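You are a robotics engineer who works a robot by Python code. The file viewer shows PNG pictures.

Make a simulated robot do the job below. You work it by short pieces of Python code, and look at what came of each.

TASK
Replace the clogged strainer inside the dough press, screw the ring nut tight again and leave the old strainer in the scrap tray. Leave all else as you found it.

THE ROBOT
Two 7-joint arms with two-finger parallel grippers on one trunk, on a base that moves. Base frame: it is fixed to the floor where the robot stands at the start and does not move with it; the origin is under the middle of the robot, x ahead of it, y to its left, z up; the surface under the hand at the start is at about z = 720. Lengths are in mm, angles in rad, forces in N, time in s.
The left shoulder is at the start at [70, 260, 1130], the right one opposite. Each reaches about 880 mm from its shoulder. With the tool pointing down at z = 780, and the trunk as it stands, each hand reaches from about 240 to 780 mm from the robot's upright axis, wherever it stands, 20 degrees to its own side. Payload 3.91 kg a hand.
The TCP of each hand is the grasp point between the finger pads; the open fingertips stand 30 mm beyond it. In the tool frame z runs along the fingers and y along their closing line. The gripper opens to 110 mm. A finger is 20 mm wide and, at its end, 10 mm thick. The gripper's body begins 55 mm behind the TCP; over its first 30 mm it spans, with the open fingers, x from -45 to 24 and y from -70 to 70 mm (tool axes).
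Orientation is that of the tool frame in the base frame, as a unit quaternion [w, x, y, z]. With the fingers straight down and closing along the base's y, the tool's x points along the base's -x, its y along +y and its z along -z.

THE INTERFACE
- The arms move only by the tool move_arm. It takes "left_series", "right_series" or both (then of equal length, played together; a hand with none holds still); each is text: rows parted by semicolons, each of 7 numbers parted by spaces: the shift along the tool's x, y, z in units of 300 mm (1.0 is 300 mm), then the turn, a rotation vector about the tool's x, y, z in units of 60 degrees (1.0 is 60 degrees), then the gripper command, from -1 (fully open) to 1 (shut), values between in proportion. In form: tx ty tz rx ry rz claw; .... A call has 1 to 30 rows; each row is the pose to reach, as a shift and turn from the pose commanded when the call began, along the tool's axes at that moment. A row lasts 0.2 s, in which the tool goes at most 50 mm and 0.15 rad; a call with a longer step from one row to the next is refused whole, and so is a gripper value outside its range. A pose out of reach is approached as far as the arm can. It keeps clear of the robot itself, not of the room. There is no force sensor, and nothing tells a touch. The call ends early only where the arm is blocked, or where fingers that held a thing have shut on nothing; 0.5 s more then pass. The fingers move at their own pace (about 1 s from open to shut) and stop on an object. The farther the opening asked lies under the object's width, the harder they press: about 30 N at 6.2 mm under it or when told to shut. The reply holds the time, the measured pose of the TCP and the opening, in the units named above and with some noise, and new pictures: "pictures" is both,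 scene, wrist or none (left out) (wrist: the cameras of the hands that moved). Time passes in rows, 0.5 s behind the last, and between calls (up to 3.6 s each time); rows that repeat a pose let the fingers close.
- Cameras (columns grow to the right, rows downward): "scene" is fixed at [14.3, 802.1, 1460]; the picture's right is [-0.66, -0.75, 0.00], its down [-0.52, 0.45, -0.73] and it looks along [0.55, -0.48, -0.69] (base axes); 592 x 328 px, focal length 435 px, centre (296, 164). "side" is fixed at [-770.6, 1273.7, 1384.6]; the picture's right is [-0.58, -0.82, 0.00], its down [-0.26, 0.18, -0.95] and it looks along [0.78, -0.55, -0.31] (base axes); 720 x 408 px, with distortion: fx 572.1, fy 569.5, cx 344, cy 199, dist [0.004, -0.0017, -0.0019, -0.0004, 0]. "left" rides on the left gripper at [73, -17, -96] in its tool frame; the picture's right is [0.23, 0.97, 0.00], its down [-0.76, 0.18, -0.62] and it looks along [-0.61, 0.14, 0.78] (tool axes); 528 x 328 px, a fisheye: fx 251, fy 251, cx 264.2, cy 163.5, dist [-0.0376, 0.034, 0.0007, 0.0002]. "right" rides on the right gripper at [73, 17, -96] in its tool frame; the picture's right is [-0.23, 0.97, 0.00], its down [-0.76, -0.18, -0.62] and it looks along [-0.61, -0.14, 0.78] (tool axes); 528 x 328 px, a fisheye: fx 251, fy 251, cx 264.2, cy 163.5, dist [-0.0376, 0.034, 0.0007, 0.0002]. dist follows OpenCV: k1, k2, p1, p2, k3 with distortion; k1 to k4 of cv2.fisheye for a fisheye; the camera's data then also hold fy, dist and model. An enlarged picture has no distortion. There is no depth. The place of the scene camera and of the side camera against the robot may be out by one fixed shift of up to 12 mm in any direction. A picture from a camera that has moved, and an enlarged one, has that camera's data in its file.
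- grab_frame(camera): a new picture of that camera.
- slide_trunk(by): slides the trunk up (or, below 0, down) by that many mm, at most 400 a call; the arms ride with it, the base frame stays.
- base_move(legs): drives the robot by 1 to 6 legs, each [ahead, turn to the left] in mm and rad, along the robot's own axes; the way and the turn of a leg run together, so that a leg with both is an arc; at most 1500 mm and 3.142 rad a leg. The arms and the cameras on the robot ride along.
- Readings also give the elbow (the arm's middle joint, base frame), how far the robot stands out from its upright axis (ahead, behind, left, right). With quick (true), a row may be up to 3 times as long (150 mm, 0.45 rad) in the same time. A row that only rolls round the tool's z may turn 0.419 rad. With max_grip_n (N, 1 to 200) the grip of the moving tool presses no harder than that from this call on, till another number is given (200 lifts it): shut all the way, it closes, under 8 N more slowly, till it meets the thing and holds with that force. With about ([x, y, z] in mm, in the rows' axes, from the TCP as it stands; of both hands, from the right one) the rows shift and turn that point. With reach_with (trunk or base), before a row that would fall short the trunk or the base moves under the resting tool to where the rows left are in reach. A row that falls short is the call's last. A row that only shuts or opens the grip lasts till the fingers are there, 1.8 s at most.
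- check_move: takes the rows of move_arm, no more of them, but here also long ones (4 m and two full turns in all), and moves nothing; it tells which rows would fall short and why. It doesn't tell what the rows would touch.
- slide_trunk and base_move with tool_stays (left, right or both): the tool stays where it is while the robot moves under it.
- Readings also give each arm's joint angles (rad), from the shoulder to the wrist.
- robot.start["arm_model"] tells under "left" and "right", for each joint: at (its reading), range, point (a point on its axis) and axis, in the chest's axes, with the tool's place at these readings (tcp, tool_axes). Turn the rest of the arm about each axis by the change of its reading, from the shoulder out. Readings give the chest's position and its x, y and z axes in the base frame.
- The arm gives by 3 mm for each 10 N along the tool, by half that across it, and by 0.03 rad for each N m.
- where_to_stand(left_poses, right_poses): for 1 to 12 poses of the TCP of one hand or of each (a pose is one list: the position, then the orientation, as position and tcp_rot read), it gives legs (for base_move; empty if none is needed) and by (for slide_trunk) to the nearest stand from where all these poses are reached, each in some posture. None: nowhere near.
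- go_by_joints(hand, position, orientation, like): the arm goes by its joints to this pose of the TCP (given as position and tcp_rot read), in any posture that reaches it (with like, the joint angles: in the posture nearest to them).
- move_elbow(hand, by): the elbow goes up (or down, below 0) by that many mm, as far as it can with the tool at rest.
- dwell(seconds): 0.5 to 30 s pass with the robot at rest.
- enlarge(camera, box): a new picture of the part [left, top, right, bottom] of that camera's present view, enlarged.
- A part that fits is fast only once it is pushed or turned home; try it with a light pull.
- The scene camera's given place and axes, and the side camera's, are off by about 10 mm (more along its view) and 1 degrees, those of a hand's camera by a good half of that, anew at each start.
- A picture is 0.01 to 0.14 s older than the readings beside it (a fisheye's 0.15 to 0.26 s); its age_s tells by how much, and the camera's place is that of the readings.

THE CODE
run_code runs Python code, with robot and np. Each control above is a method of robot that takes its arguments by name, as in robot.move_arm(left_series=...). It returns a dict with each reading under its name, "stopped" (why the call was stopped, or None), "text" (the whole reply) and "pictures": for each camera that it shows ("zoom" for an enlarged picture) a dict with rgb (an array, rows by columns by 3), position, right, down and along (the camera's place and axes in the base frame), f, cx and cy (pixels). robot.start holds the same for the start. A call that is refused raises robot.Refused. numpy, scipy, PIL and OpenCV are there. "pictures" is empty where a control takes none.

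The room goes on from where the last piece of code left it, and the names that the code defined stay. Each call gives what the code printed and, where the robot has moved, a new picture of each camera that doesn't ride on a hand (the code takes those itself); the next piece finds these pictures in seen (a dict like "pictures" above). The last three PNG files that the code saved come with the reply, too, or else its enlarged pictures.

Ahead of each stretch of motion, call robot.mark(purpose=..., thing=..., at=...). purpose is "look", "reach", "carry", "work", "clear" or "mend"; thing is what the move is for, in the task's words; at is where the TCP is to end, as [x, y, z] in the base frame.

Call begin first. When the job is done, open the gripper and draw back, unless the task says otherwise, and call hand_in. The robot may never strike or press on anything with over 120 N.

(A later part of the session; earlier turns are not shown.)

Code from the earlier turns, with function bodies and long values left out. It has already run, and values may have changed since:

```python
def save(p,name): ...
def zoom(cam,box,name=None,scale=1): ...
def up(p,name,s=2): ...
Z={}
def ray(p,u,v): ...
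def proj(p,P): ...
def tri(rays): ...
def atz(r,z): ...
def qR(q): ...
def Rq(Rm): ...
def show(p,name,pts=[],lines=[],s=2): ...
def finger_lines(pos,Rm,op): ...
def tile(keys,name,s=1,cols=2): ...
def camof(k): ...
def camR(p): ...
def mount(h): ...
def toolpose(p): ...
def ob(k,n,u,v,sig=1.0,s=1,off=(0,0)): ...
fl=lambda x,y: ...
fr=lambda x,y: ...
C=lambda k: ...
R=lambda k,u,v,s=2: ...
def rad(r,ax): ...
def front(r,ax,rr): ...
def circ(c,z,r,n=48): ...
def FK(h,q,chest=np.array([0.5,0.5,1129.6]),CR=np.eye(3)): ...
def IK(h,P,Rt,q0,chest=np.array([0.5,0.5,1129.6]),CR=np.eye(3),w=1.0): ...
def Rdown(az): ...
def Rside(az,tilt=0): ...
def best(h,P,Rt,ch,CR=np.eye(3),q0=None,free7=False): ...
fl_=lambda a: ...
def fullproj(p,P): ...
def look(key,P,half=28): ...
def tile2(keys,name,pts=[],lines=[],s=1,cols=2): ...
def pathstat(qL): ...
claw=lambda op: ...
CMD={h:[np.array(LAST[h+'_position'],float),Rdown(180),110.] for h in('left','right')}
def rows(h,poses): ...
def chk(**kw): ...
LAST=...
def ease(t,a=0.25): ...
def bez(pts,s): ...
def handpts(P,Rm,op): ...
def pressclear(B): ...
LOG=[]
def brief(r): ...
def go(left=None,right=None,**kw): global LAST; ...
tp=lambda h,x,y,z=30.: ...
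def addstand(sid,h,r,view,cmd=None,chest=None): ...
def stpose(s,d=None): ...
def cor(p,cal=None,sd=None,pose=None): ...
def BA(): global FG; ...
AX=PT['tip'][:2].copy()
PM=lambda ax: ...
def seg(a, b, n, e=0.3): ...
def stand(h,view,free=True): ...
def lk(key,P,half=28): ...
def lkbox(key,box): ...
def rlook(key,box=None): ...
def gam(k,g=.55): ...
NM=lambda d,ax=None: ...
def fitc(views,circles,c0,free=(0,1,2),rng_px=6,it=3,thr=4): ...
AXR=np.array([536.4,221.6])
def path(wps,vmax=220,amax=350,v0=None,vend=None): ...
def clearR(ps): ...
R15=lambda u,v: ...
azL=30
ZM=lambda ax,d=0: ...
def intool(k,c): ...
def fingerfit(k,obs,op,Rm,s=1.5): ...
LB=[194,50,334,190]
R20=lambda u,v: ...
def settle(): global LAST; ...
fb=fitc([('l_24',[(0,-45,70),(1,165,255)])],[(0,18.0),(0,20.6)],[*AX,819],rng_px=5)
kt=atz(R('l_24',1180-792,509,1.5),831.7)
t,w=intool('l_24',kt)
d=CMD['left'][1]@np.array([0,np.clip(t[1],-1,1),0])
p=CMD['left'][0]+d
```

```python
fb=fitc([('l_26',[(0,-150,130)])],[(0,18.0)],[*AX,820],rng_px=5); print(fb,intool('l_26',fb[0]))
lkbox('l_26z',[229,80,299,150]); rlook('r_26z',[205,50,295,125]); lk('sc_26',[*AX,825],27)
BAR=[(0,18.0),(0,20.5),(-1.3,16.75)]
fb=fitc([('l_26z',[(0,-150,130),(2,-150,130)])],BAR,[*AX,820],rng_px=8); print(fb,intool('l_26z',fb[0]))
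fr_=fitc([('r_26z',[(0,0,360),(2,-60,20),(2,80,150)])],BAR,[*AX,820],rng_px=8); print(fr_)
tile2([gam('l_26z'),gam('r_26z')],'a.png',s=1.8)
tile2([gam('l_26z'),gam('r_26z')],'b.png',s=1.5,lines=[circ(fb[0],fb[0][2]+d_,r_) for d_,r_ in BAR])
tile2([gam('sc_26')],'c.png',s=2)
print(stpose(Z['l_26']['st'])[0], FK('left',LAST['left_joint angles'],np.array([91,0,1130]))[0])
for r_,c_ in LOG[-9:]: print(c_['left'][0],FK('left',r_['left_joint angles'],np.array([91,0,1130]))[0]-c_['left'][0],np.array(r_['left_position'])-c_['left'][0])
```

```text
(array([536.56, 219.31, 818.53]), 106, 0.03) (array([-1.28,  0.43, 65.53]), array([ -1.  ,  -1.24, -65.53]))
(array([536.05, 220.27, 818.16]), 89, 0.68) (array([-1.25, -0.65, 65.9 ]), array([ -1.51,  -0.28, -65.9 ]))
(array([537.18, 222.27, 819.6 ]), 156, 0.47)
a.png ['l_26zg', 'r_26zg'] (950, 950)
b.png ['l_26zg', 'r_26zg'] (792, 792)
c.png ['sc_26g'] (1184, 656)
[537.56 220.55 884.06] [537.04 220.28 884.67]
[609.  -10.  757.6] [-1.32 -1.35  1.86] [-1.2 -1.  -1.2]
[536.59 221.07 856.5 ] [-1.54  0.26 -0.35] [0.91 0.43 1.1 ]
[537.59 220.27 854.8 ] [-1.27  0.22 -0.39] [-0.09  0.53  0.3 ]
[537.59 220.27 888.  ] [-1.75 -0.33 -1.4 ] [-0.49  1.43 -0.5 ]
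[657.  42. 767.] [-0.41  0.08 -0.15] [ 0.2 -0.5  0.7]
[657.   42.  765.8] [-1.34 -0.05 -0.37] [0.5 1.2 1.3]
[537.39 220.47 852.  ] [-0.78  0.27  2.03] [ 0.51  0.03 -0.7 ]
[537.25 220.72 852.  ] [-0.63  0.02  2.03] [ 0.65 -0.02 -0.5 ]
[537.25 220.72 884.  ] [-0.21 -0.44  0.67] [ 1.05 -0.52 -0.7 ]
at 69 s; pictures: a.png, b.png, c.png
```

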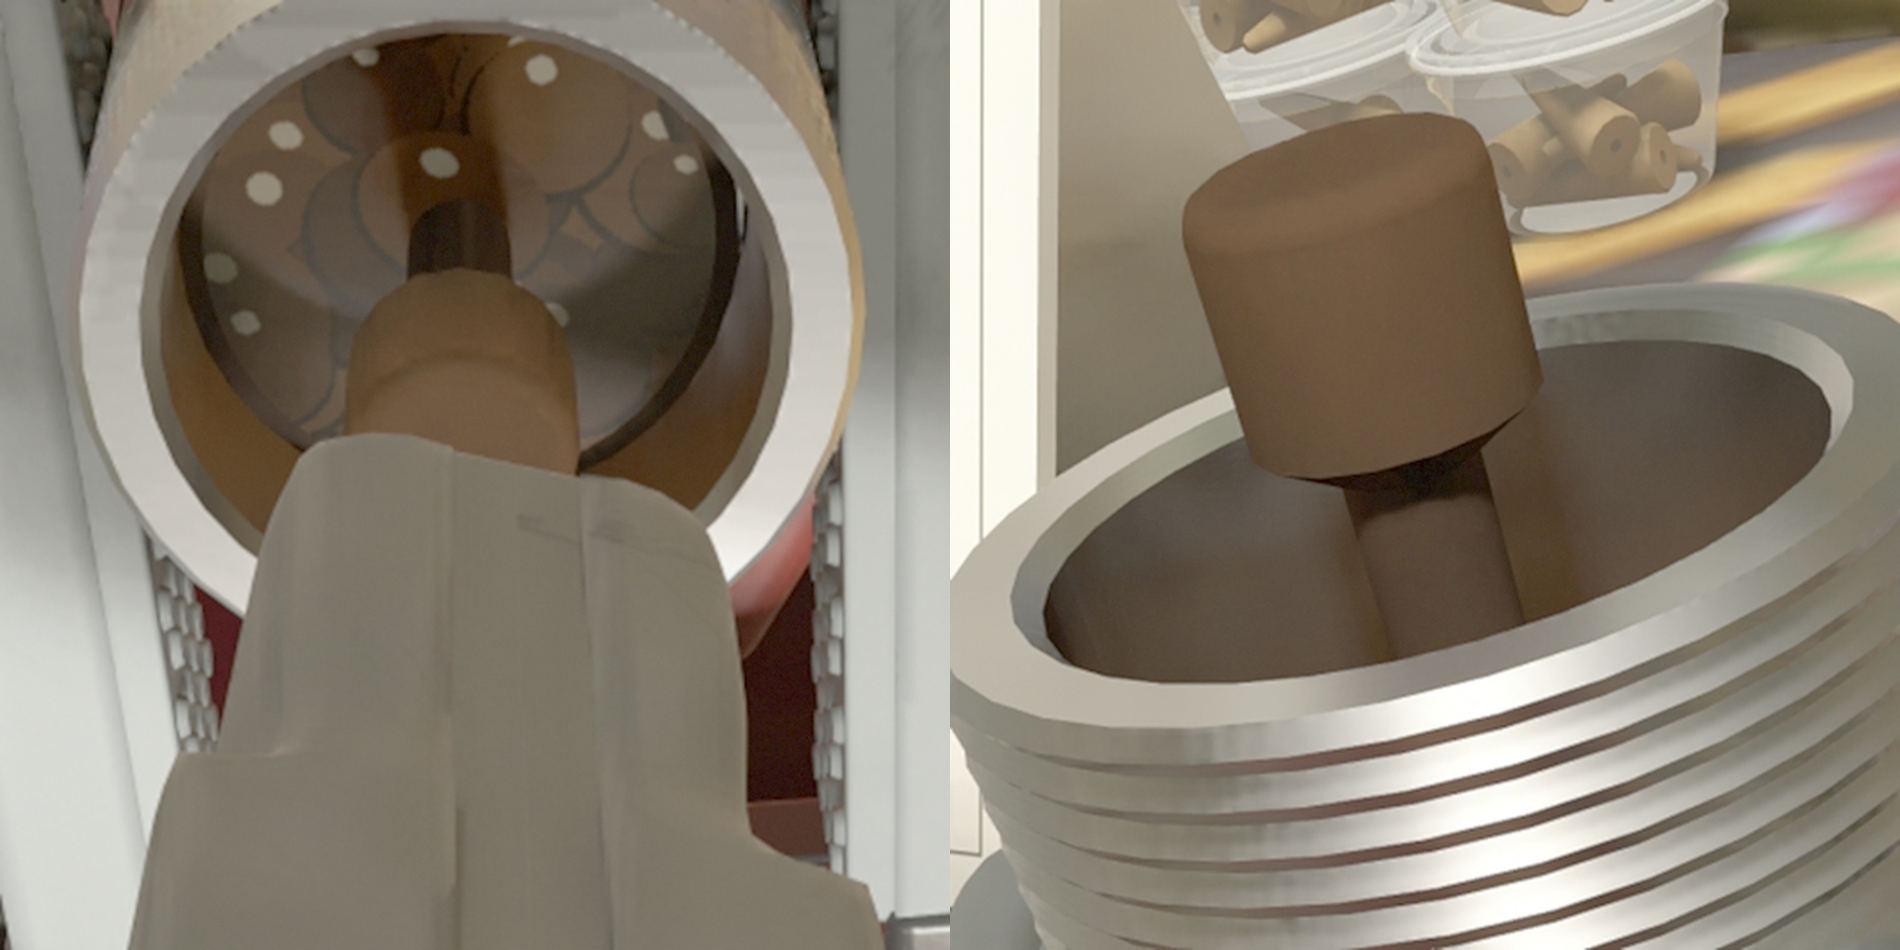

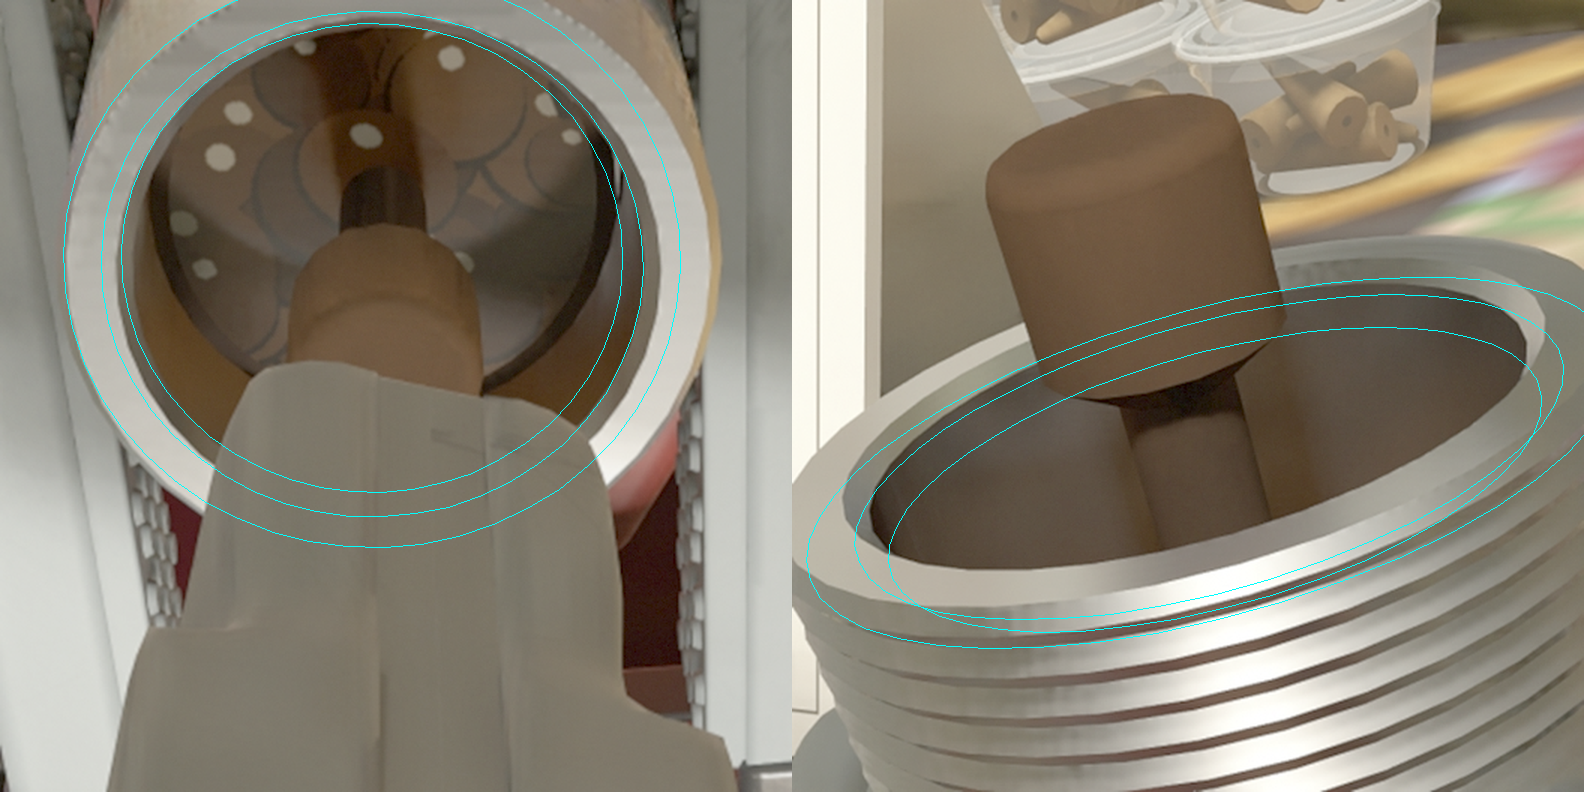

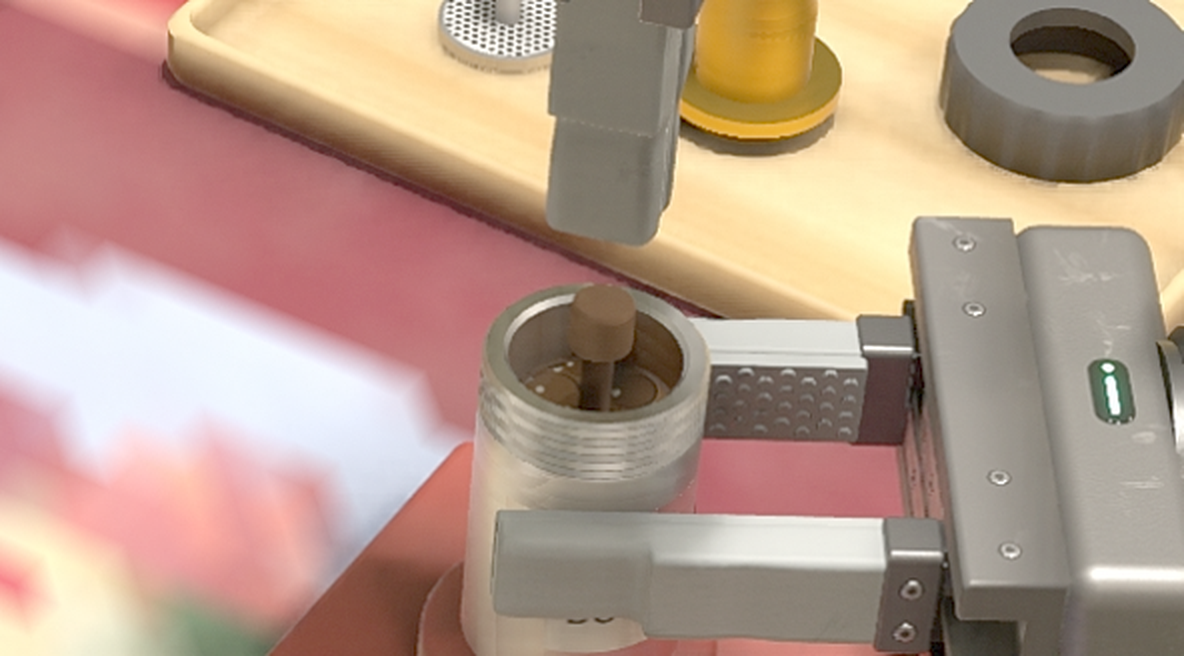

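```python
g0=atz(R('l_26z',466,325,1.8),820)
fb=fitc([('l_26z',[(0,-150,130),(2,-150,130)])],BAR,g0,rng_px=5); print(fb,intool('l_26z',fb[0]))
CMD['left']=[np.array([537.4,220.5,883.8]),qR(LAST['left_tcp_rot']),0.]
c=np.array([537.1,220.9])
robot.mark(purpose="mend",thing="clogged strainer",at=fl_([*c,851]))
go(left=path([([*c,872],azL,26,0,30),([*c,855],azL,26,0,50),([*c,851],azL,26,0,12)]))
settle()
rlook('r_27');lkbox('l_27',LB)
fb=fitc([('l_27',[(0,-45,70),(1,165,255)])],[(0,18.0),(0,20.6)],[*AX,820],rng_px=5); print(fb,intool('l_27',fb[0]))
tile2([gam('r_27'),gam('l_27')],'a.png',s=1.5,lines=[circ(fb[0],fb[0][2],18),circ(fb[0],fb[0][2],20.6),circ(fb[0],fb[0][2]+13,5)]+finger_lines(CMD['left'][0],CMD['left'][1],LAST['left_opening']+1))
```

```text
(array([537.54, 219.98, 819.38]), 77, 0.61) (array([-0.11,  0.35, 64.68]), array([ -0.02,  -0.57, -64.68]))
t 70.2 stopped None chest z 1129.0
  left [537.9, 222.9, 852.4] err [0.8 2.  1.4] rot err(mrad) [-1.04  3.86 -0.31] open 25.6 [1.829, 0.555, -2.014, 2.119, -1.199, 0.03, 0.475]
  right [529.2, 211.5, 788.7] err [ 0.64 -0.65 -1.3 ] rot err(mrad) [-4.76  1.29 -0.58] open 43.5 [0.44, -0.028, -1.484, 1.539, 0.602, -0.284, -2.806]
["left joints allow a turn about the tool's z of: [3.491, -2.443]"]
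t 70.7 stopped None chest z 1129.0
  left [537.8, 222.9, 852.4] err [0.7 2.  1.4] rot err(mrad) [-1.04  3.86 -0.31] open 25.6 [1.829, 0.555, -2.014, 2.119, -1.199, 0.03, 0.475]
  right [529.2, 211.5, 788.7] err [ 0.64 -0.65 -1.3 ] rot err(mrad) [-5.33 -0.   -0.  ] open 43.5 [0.44, -0.028, -1.484, 1.539, 0.602, -0.284, -2.806]
(array([537.06, 221.16, 820.96]), 81, 0.02) (array([-0.5 ,  0.07, 30.79]), array([ -0.32,  -0.32, -30.79]))
a.png ['r_27g', 'l_27g'] (792, 792)
at 71 s; pictures: scene, side, a.png
```

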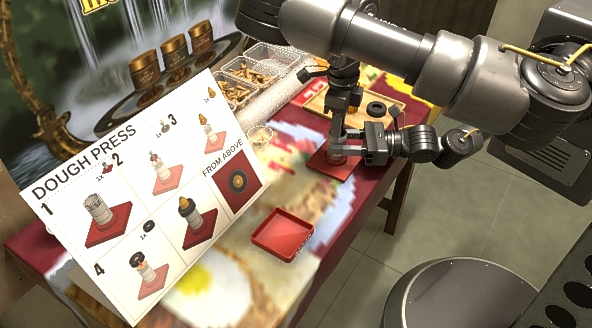

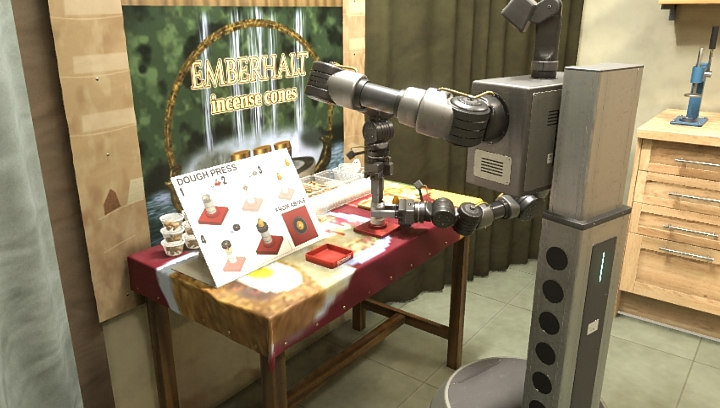

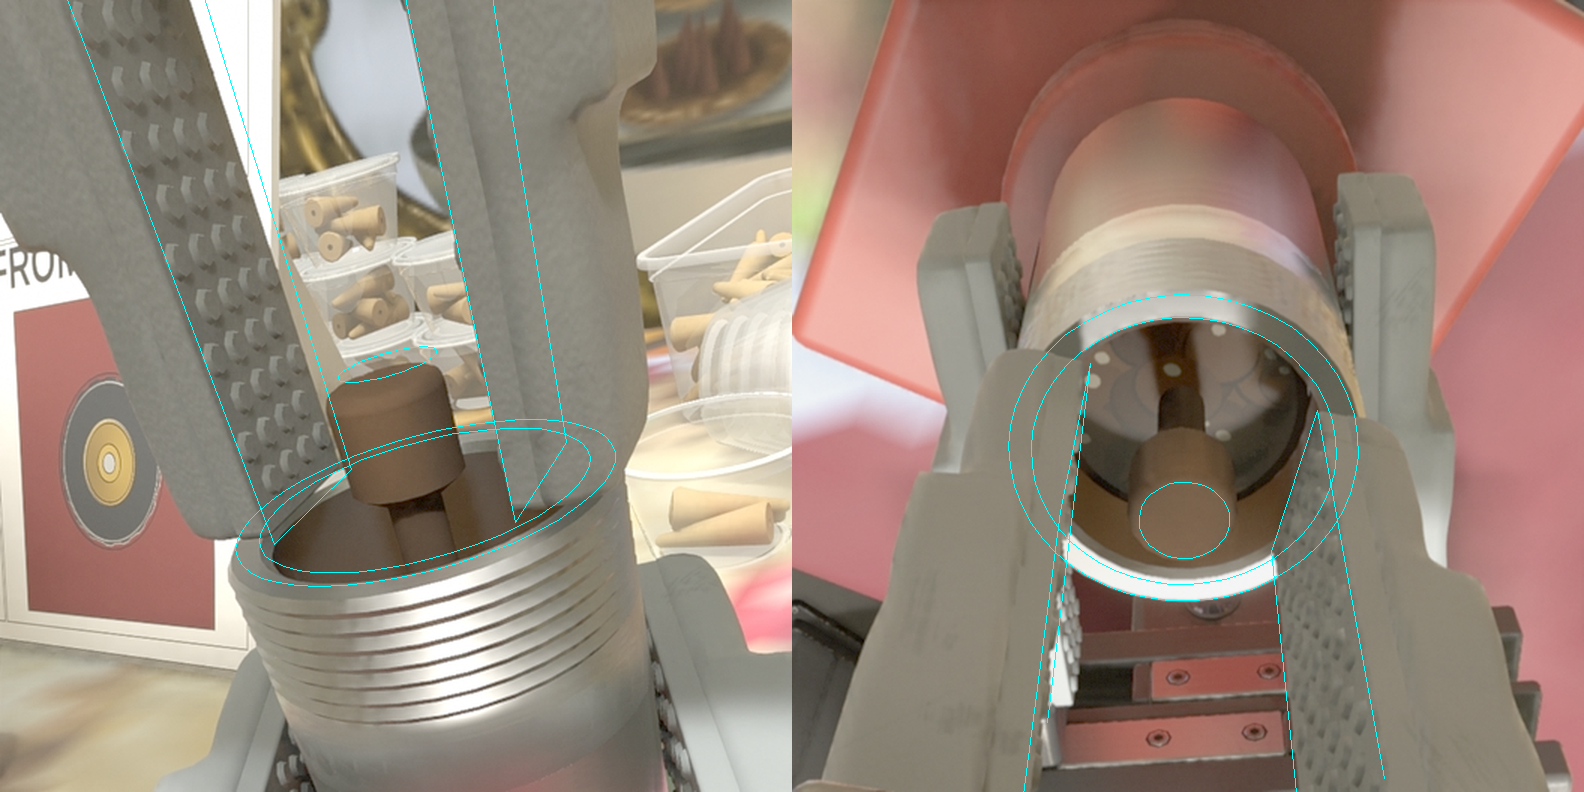

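```python
p=CMD['left'][0].copy(); xh=CMD['left'][1][:,0]; yh=CMD['left'][1][:,1]
q=p+.5*xh+[0,0,7]
robot.mark(purpose="mend",thing="clogged strainer",at=fl_(q))
go(left=[(p,Rdown(azL),18),(p,Rdown(azL),0)])
rlook('r_28');lkbox('l_28',LB)
go(left=seg((p,azL,0),(q,azL,0),5))
rlook('r_29');lkbox('l_29',LB)
fb=fitc([('l_29',[(0,-45,70),(1,165,255)])],[(0,18.0),(0,20.6)],[*AX,820],rng_px=5); print(fb,intool('l_29',fb[0]))
tile2([gam('r_28'),gam('l_28'),gam('r_29'),gam('l_29')],'a.png',s=1.5)
```

```text
t 71.7 stopped None chest z 1129.0
  left [537.9, 223.1, 852.3] err [0.8 2.2 1.3] rot err(mrad) [-1.04  3.86 -0.31] open 11.0 [1.827, 0.555, -2.014, 2.119, -1.199, 0.03, 0.473]
  right [529.2, 211.5, 788.7] err [ 0.64 -0.65 -1.3 ] rot err(mrad) [-5.33 -0.   -0.  ] open 43.5 [0.44, -0.028, -1.484, 1.539, 0.602, -0.284, -2.806]
["left joints allow a turn about the tool's z of: [3.491, -2.443]"]
t 73.0 stopped None chest z 1129.0
  left [537.8, 220.5, 858.2] err [ 0.27 -0.65  0.2 ] rot err(mrad) [-2.97  3.35 -0.31] open 11.0 [1.843, 0.557, -2.005, 2.124, -1.206, 0.047, 0.478]
  right [529.2, 211.5, 788.7] err [ 0.64 -0.65 -1.3 ] rot err(mrad) [-4.76 -1.29  0.58] open 43.5 [0.44, -0.028, -1.484, 1.539, 0.602, -0.284, -2.806]
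["left joints allow a turn about the tool's z of: [3.491, -2.443]"]
(array([534.32, 217.01, 812.47]), 47, 0.24) (array([-4.72,  1.65, 46.27]), array([ -3.15,  -3.83, -46.27]))
a.png ['r_28g', 'l_28g', 'r_29g', 'l_29g'] (792, 792)
at 73 s; pictures: scene, side, a.png
```

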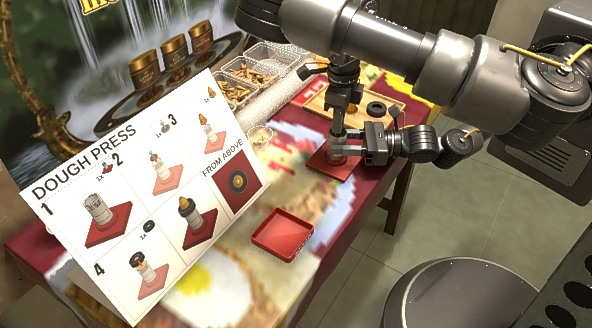

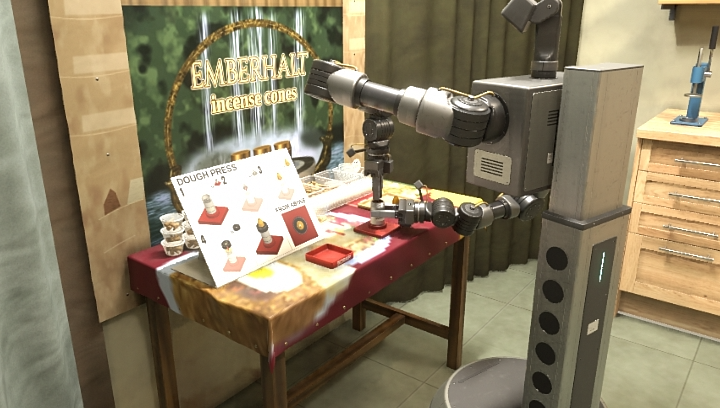

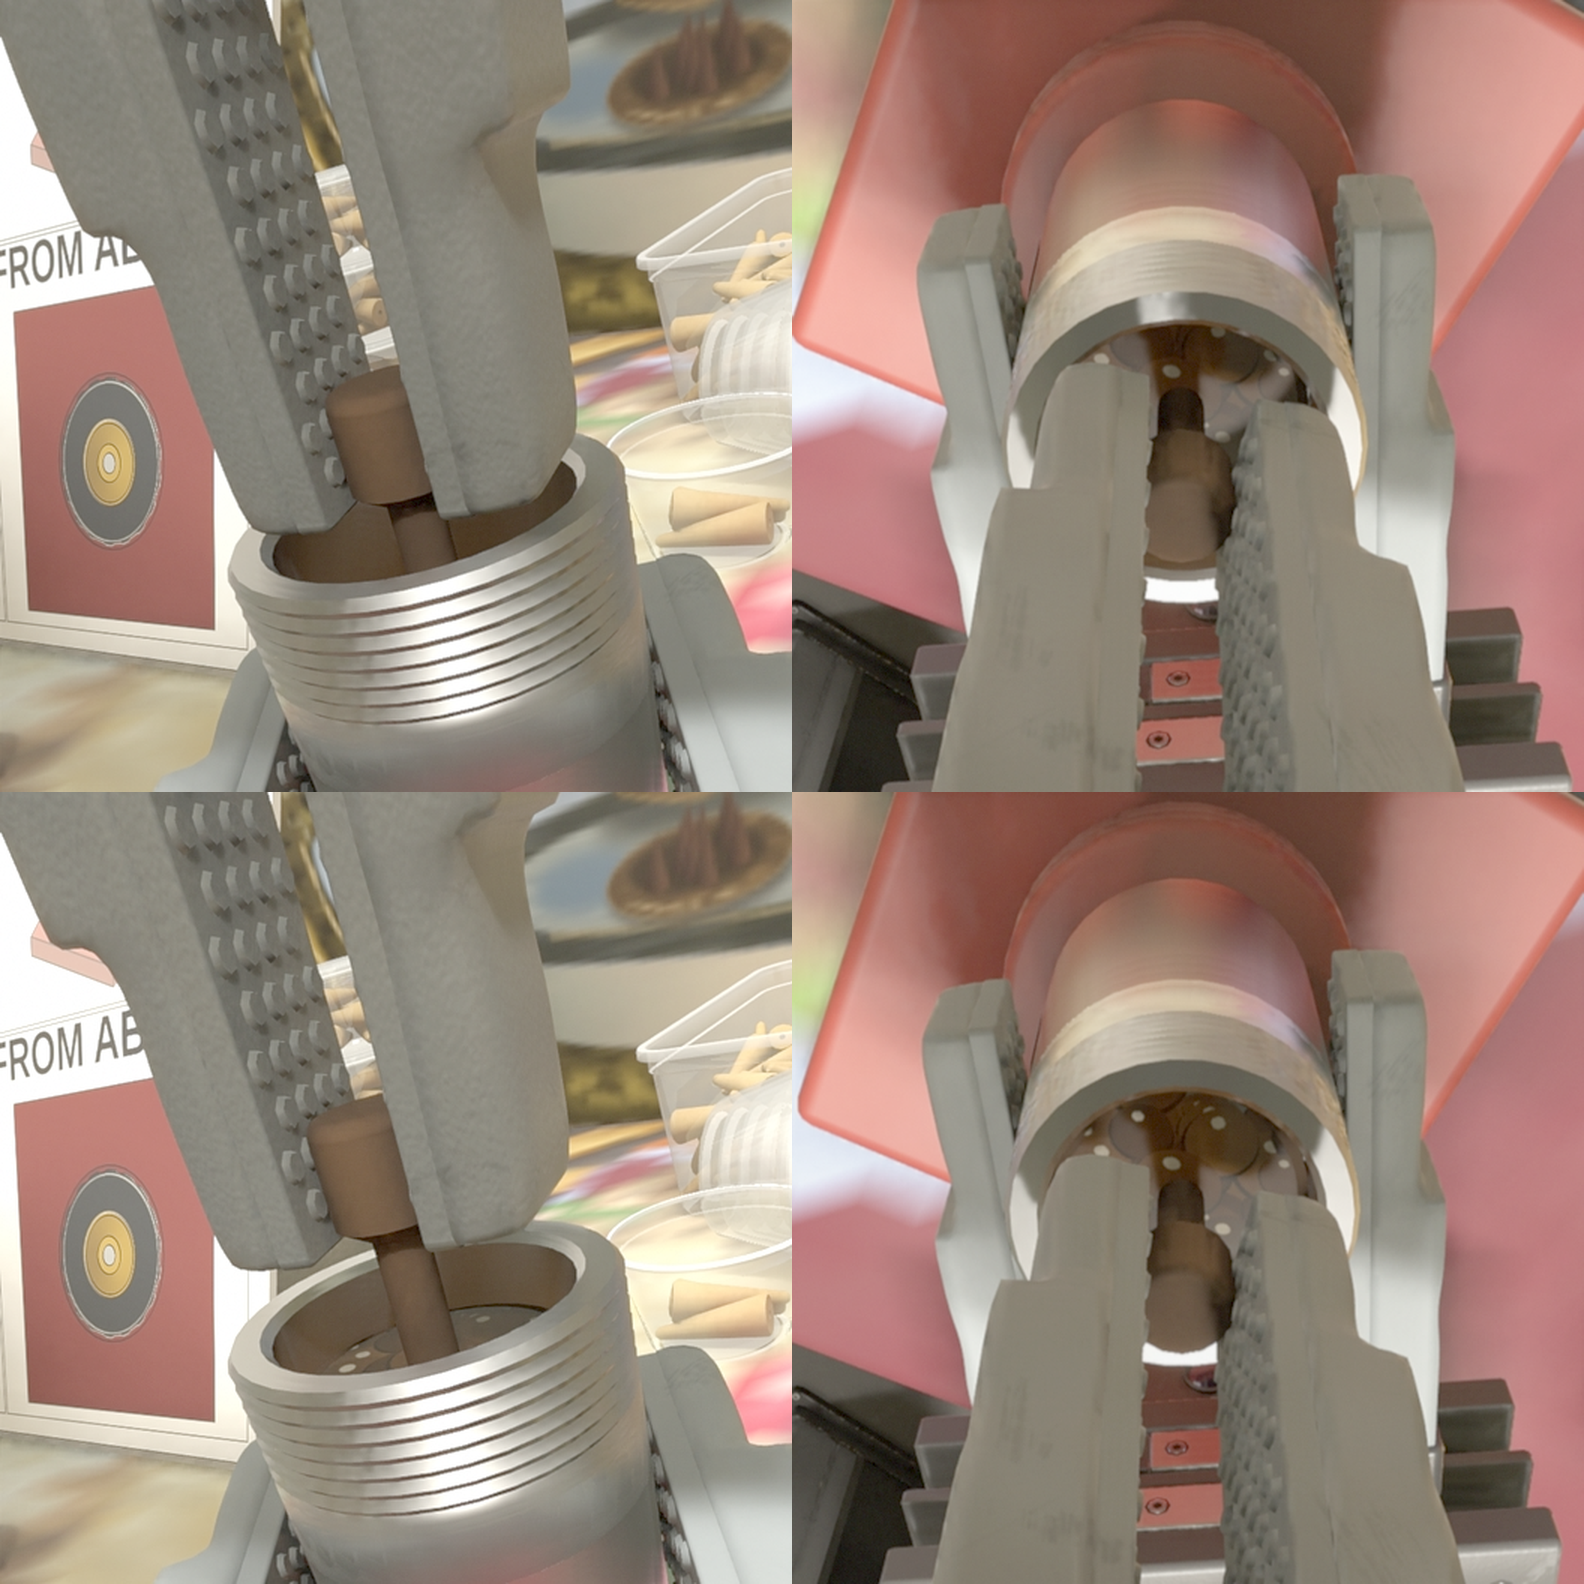

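```python
R29=lambda u,v:R('r_29',u,v-792,1.5)
print('stem',rad(R29(373,1240),AXR),rad(R29(430,1255),AXR),rad(R29(410,1362),AXR),rad(R29(458,1348),AXR),'knob',rad(R29(307,1138),AXR),rad(R29(333,1228),AXR))
rlook('r_29z',[205,50,295,125]); lkbox('l_29z',[214,95,314,175]); lk('sc_29',[*AX,825],27)
tile2([gam('r_29z'),gam('l_29z')],'a.png',s=1.8); tile2([gam('sc_29')],'b.png',s=2)
```

```text
stem (-2.85, 826.7) (2.43, 823.7) (-2.71, 813.0) (2.86, 813.1) knob (-6.16, 837.5) (-6.39, 829.0)
a.png ['r_29zg', 'l_29zg'] (950, 950)
b.png ['sc_29g'] (1184, 656)
at 73 s; pictures: a.png, b.png
```

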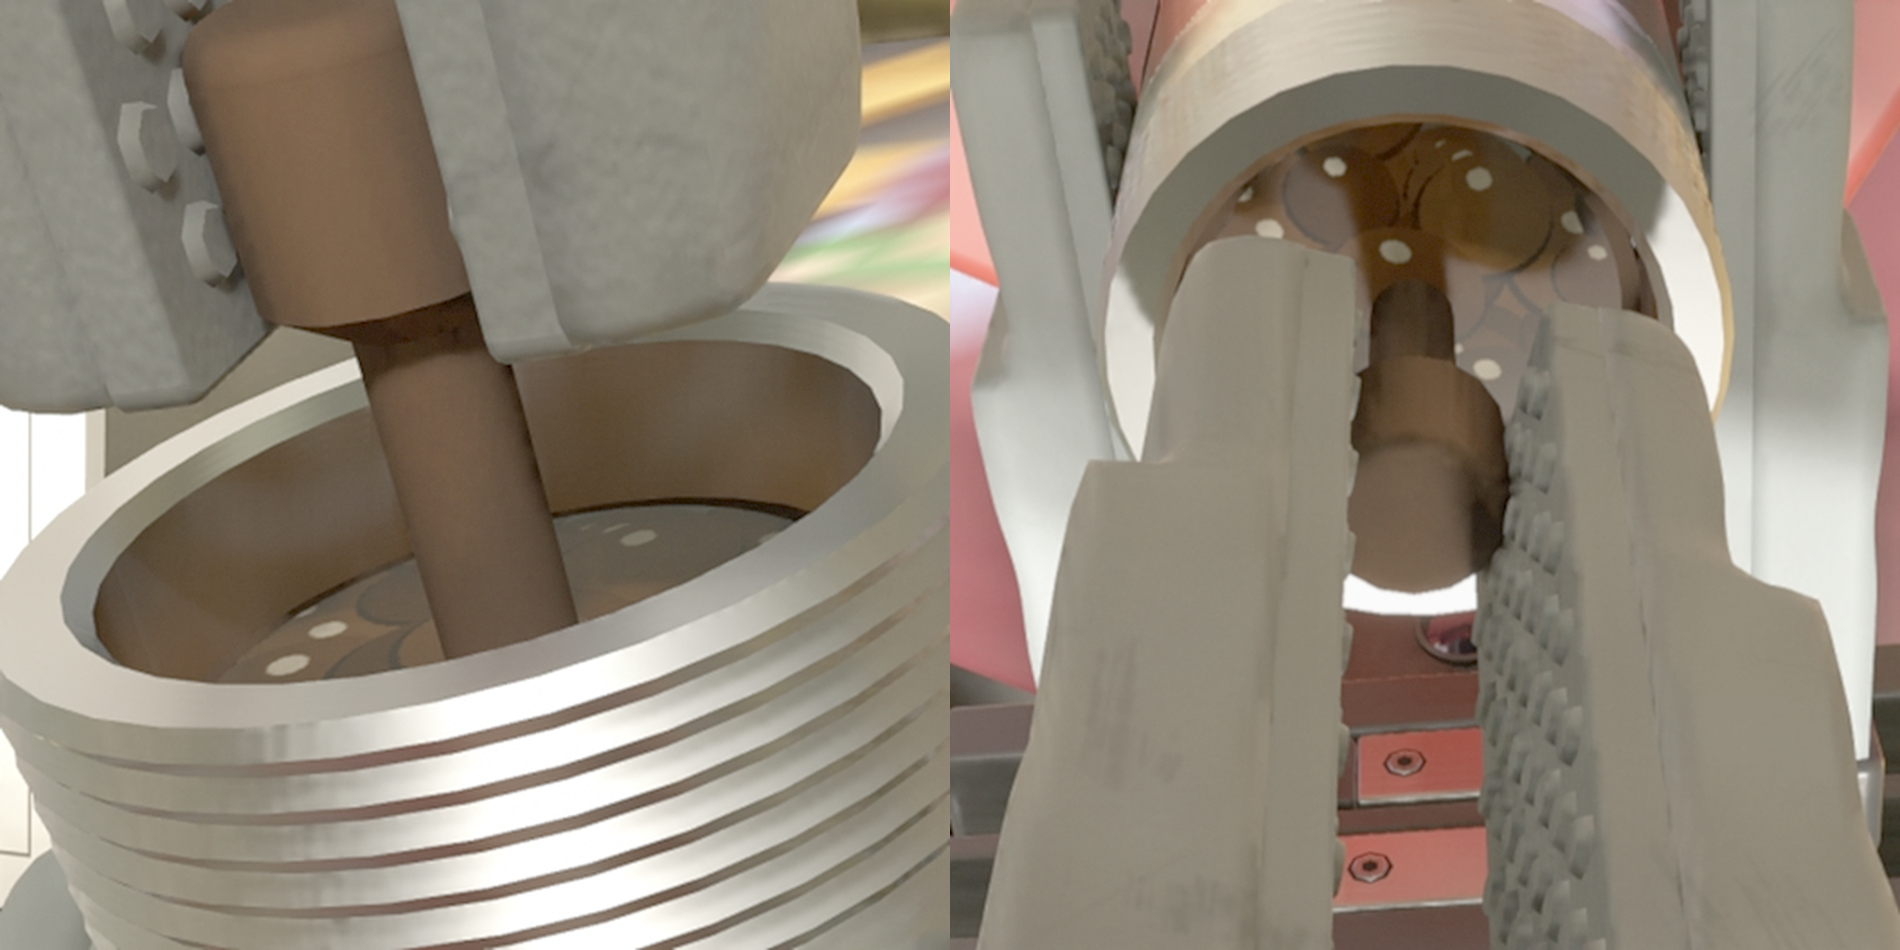

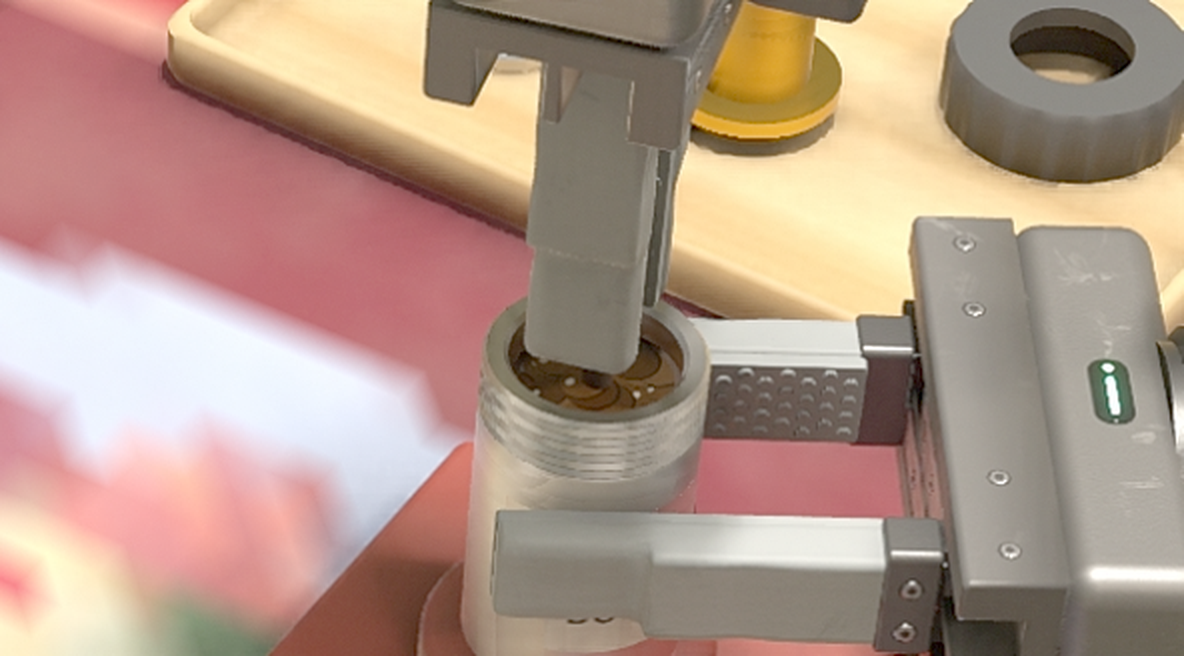

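```python
p=CMD['left'][0].copy(); q=p+.45*yh+.15*xh
ps=[(q+[0,0,z],Rdown(azL),0) for z in (1,3,5,7,9,11,13.5,16,18)]
robot.mark(purpose="carry",thing="clogged strainer",at=fl_(ps[-1][0]))
go(left=ps)
rlook('r_30');lkbox('l_30',LB)
tile2([gam('r_30'),gam('l_30')],'a.png',s=1.5)
```

```text
t 75.3 stopped None chest z 1129.0
  left [539.5, 221.9, 876.3] err [1.61 1.06 0.3 ] rot err(mrad) [-2.97  3.35 -0.31] open 11.0 [1.88, 0.562, -1.986, 2.135, -1.225, 0.089, 0.485]
  right [529.2, 211.5, 788.7] err [ 0.64 -0.65 -1.3 ] rot err(mrad) [-4.76  1.29 -0.58] open 43.5 [0.44, -0.028, -1.484, 1.539, 0.602, -0.284, -2.806]
["left joints allow a turn about the tool's z of: [3.491, -2.443]"]
a.png ['r_30g', 'l_30g'] (792, 792)
at 75 s; pictures: scene, side, a.png
```

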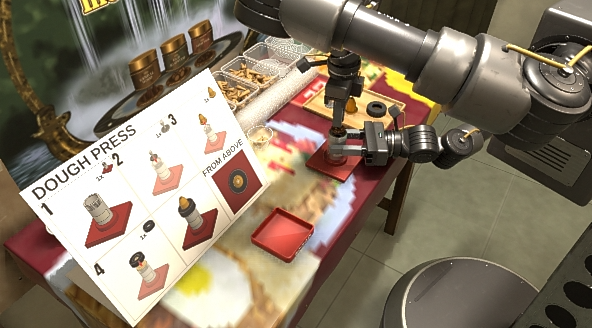

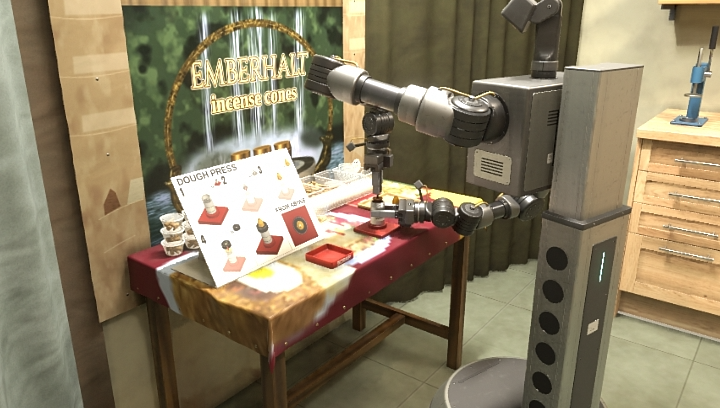

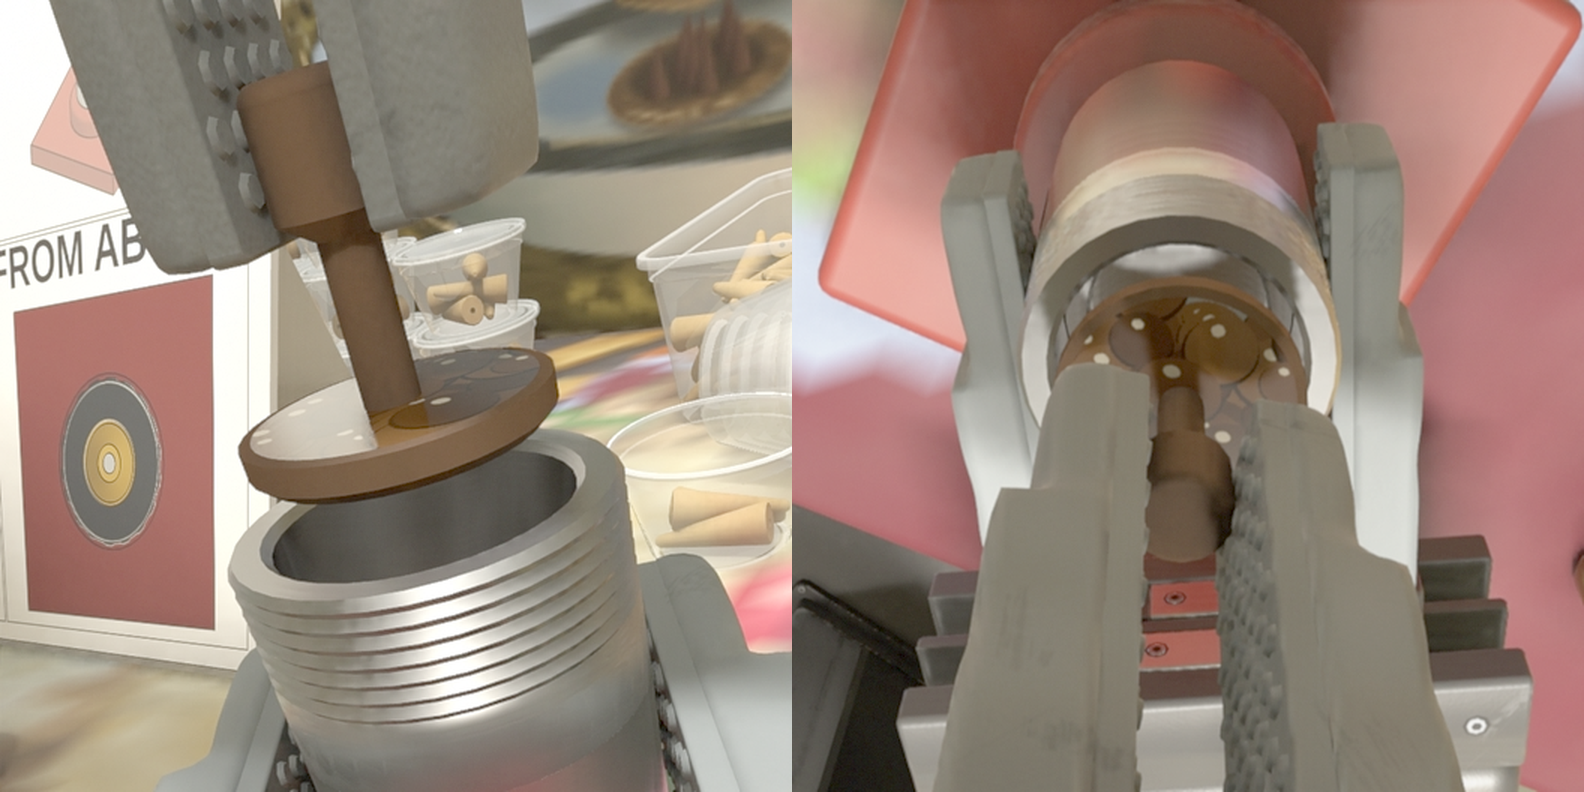

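```python
cs=[tri([R('sc_scrap',*a),R('si_scrap',b[0],b[1]-822),R('l_f',*c_)]) for a,b,c_ in [((538,62),(700,1104),(560,341)),((930,265),(1018,1200),(557,182)),((660,608),(752,1337),(721,173)),((251,379),(432,1228),(697,334))]]
for x in cs: print(x)
SC=np.mean([x[0] for x in cs],0); dg=cs[1][0]-cs[3][0]; nn=np.array([dg[1],-dg[0],0])
for rr in (R('sc_scrap',595,361),R('si_scrap',740,1276-822)):
    o,d=rr; print('floor',o+d*((SC-o)@nn)/(d@nn))
R30=lambda u,v:R('r_30',u,v,1.5)
print('disc',rad(R30(238,448),AXR),rad(R30(553,362),AXR),rad(R30(246,482),AXR),rad(R30(558,392),AXR))
```

```text
(array([502.64, 432.37, 742.13]), [0.6, 0.3, 0.6])
(array([413.4 , 405.37, 741.33]), [1.2, 0.8, 1.9])
(array([387.23, 496.  , 742.  ]), [0.8, 0.6, 1.4])
(array([477.1 , 521.86, 742.43]), [0.6, 0.3, 0.4])
floor [445.34 464.35 729.56]
floor [443.78 461.5  727.09]
disc (-15.71, 830.9) (16.64, 830.6) (-16.17, 827.6) (16.64, 827.8)
at 75 s; pictures: none, as the robot has not moved
```

```python
c=CMD['left'][0][:2]; SP=np.array([447.,462.])
ps=path([([*c,886],azL,0,9),([*SP,860],azL,0,65),([*SP,788],azL,0,0),([*SP,774.5],azL,0,0,25)]); print(len(ps),clearR(ps))
r=chk(left=ps)
if 'every row' in r['text']:
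    robot.mark(purpose="carry",thing="clogged strainer",at=fl_([*SP,774.5]))
    go(left=ps)
    lkbox('l_31',LB);lk('sc_31',[*SP,740],27);lk('si_31',[*SP,745],33)
    tile2([gam('l_30'),gam('l_31')],'a.png',s=1.5);tile2(['sc_31','si_31'],'b.png',s=2,cols=1)
```

```text
13 48
every row is in reach
t 78.3 stopped None chest z 1128.9
  left [448.6, 461.7, 775.7] err [ 1.6 -0.3  1.2] rot err(mrad) [-1.04  3.86 -0.31] open 11.0 [1.761, 1.269, -2.196, 2.122, -1.159, -0.178, -0.25]
  right [529.2, 211.5, 788.7] err [ 0.64 -0.65 -1.3 ] rot err(mrad) [-1.6  0.  -0. ] open 43.5 [0.44, -0.028, -1.484, 1.538, 0.602, -0.284, -2.806]
["left joints allow a turn about the tool's z of: [2.793, -3.142]"]
a.png ['l_30g', 'l_31g'] (792, 792)
b.png ['sc_31', 'si_31'] (1440, 822)
at 78 s; pictures: scene, side, a.png, b.png
```

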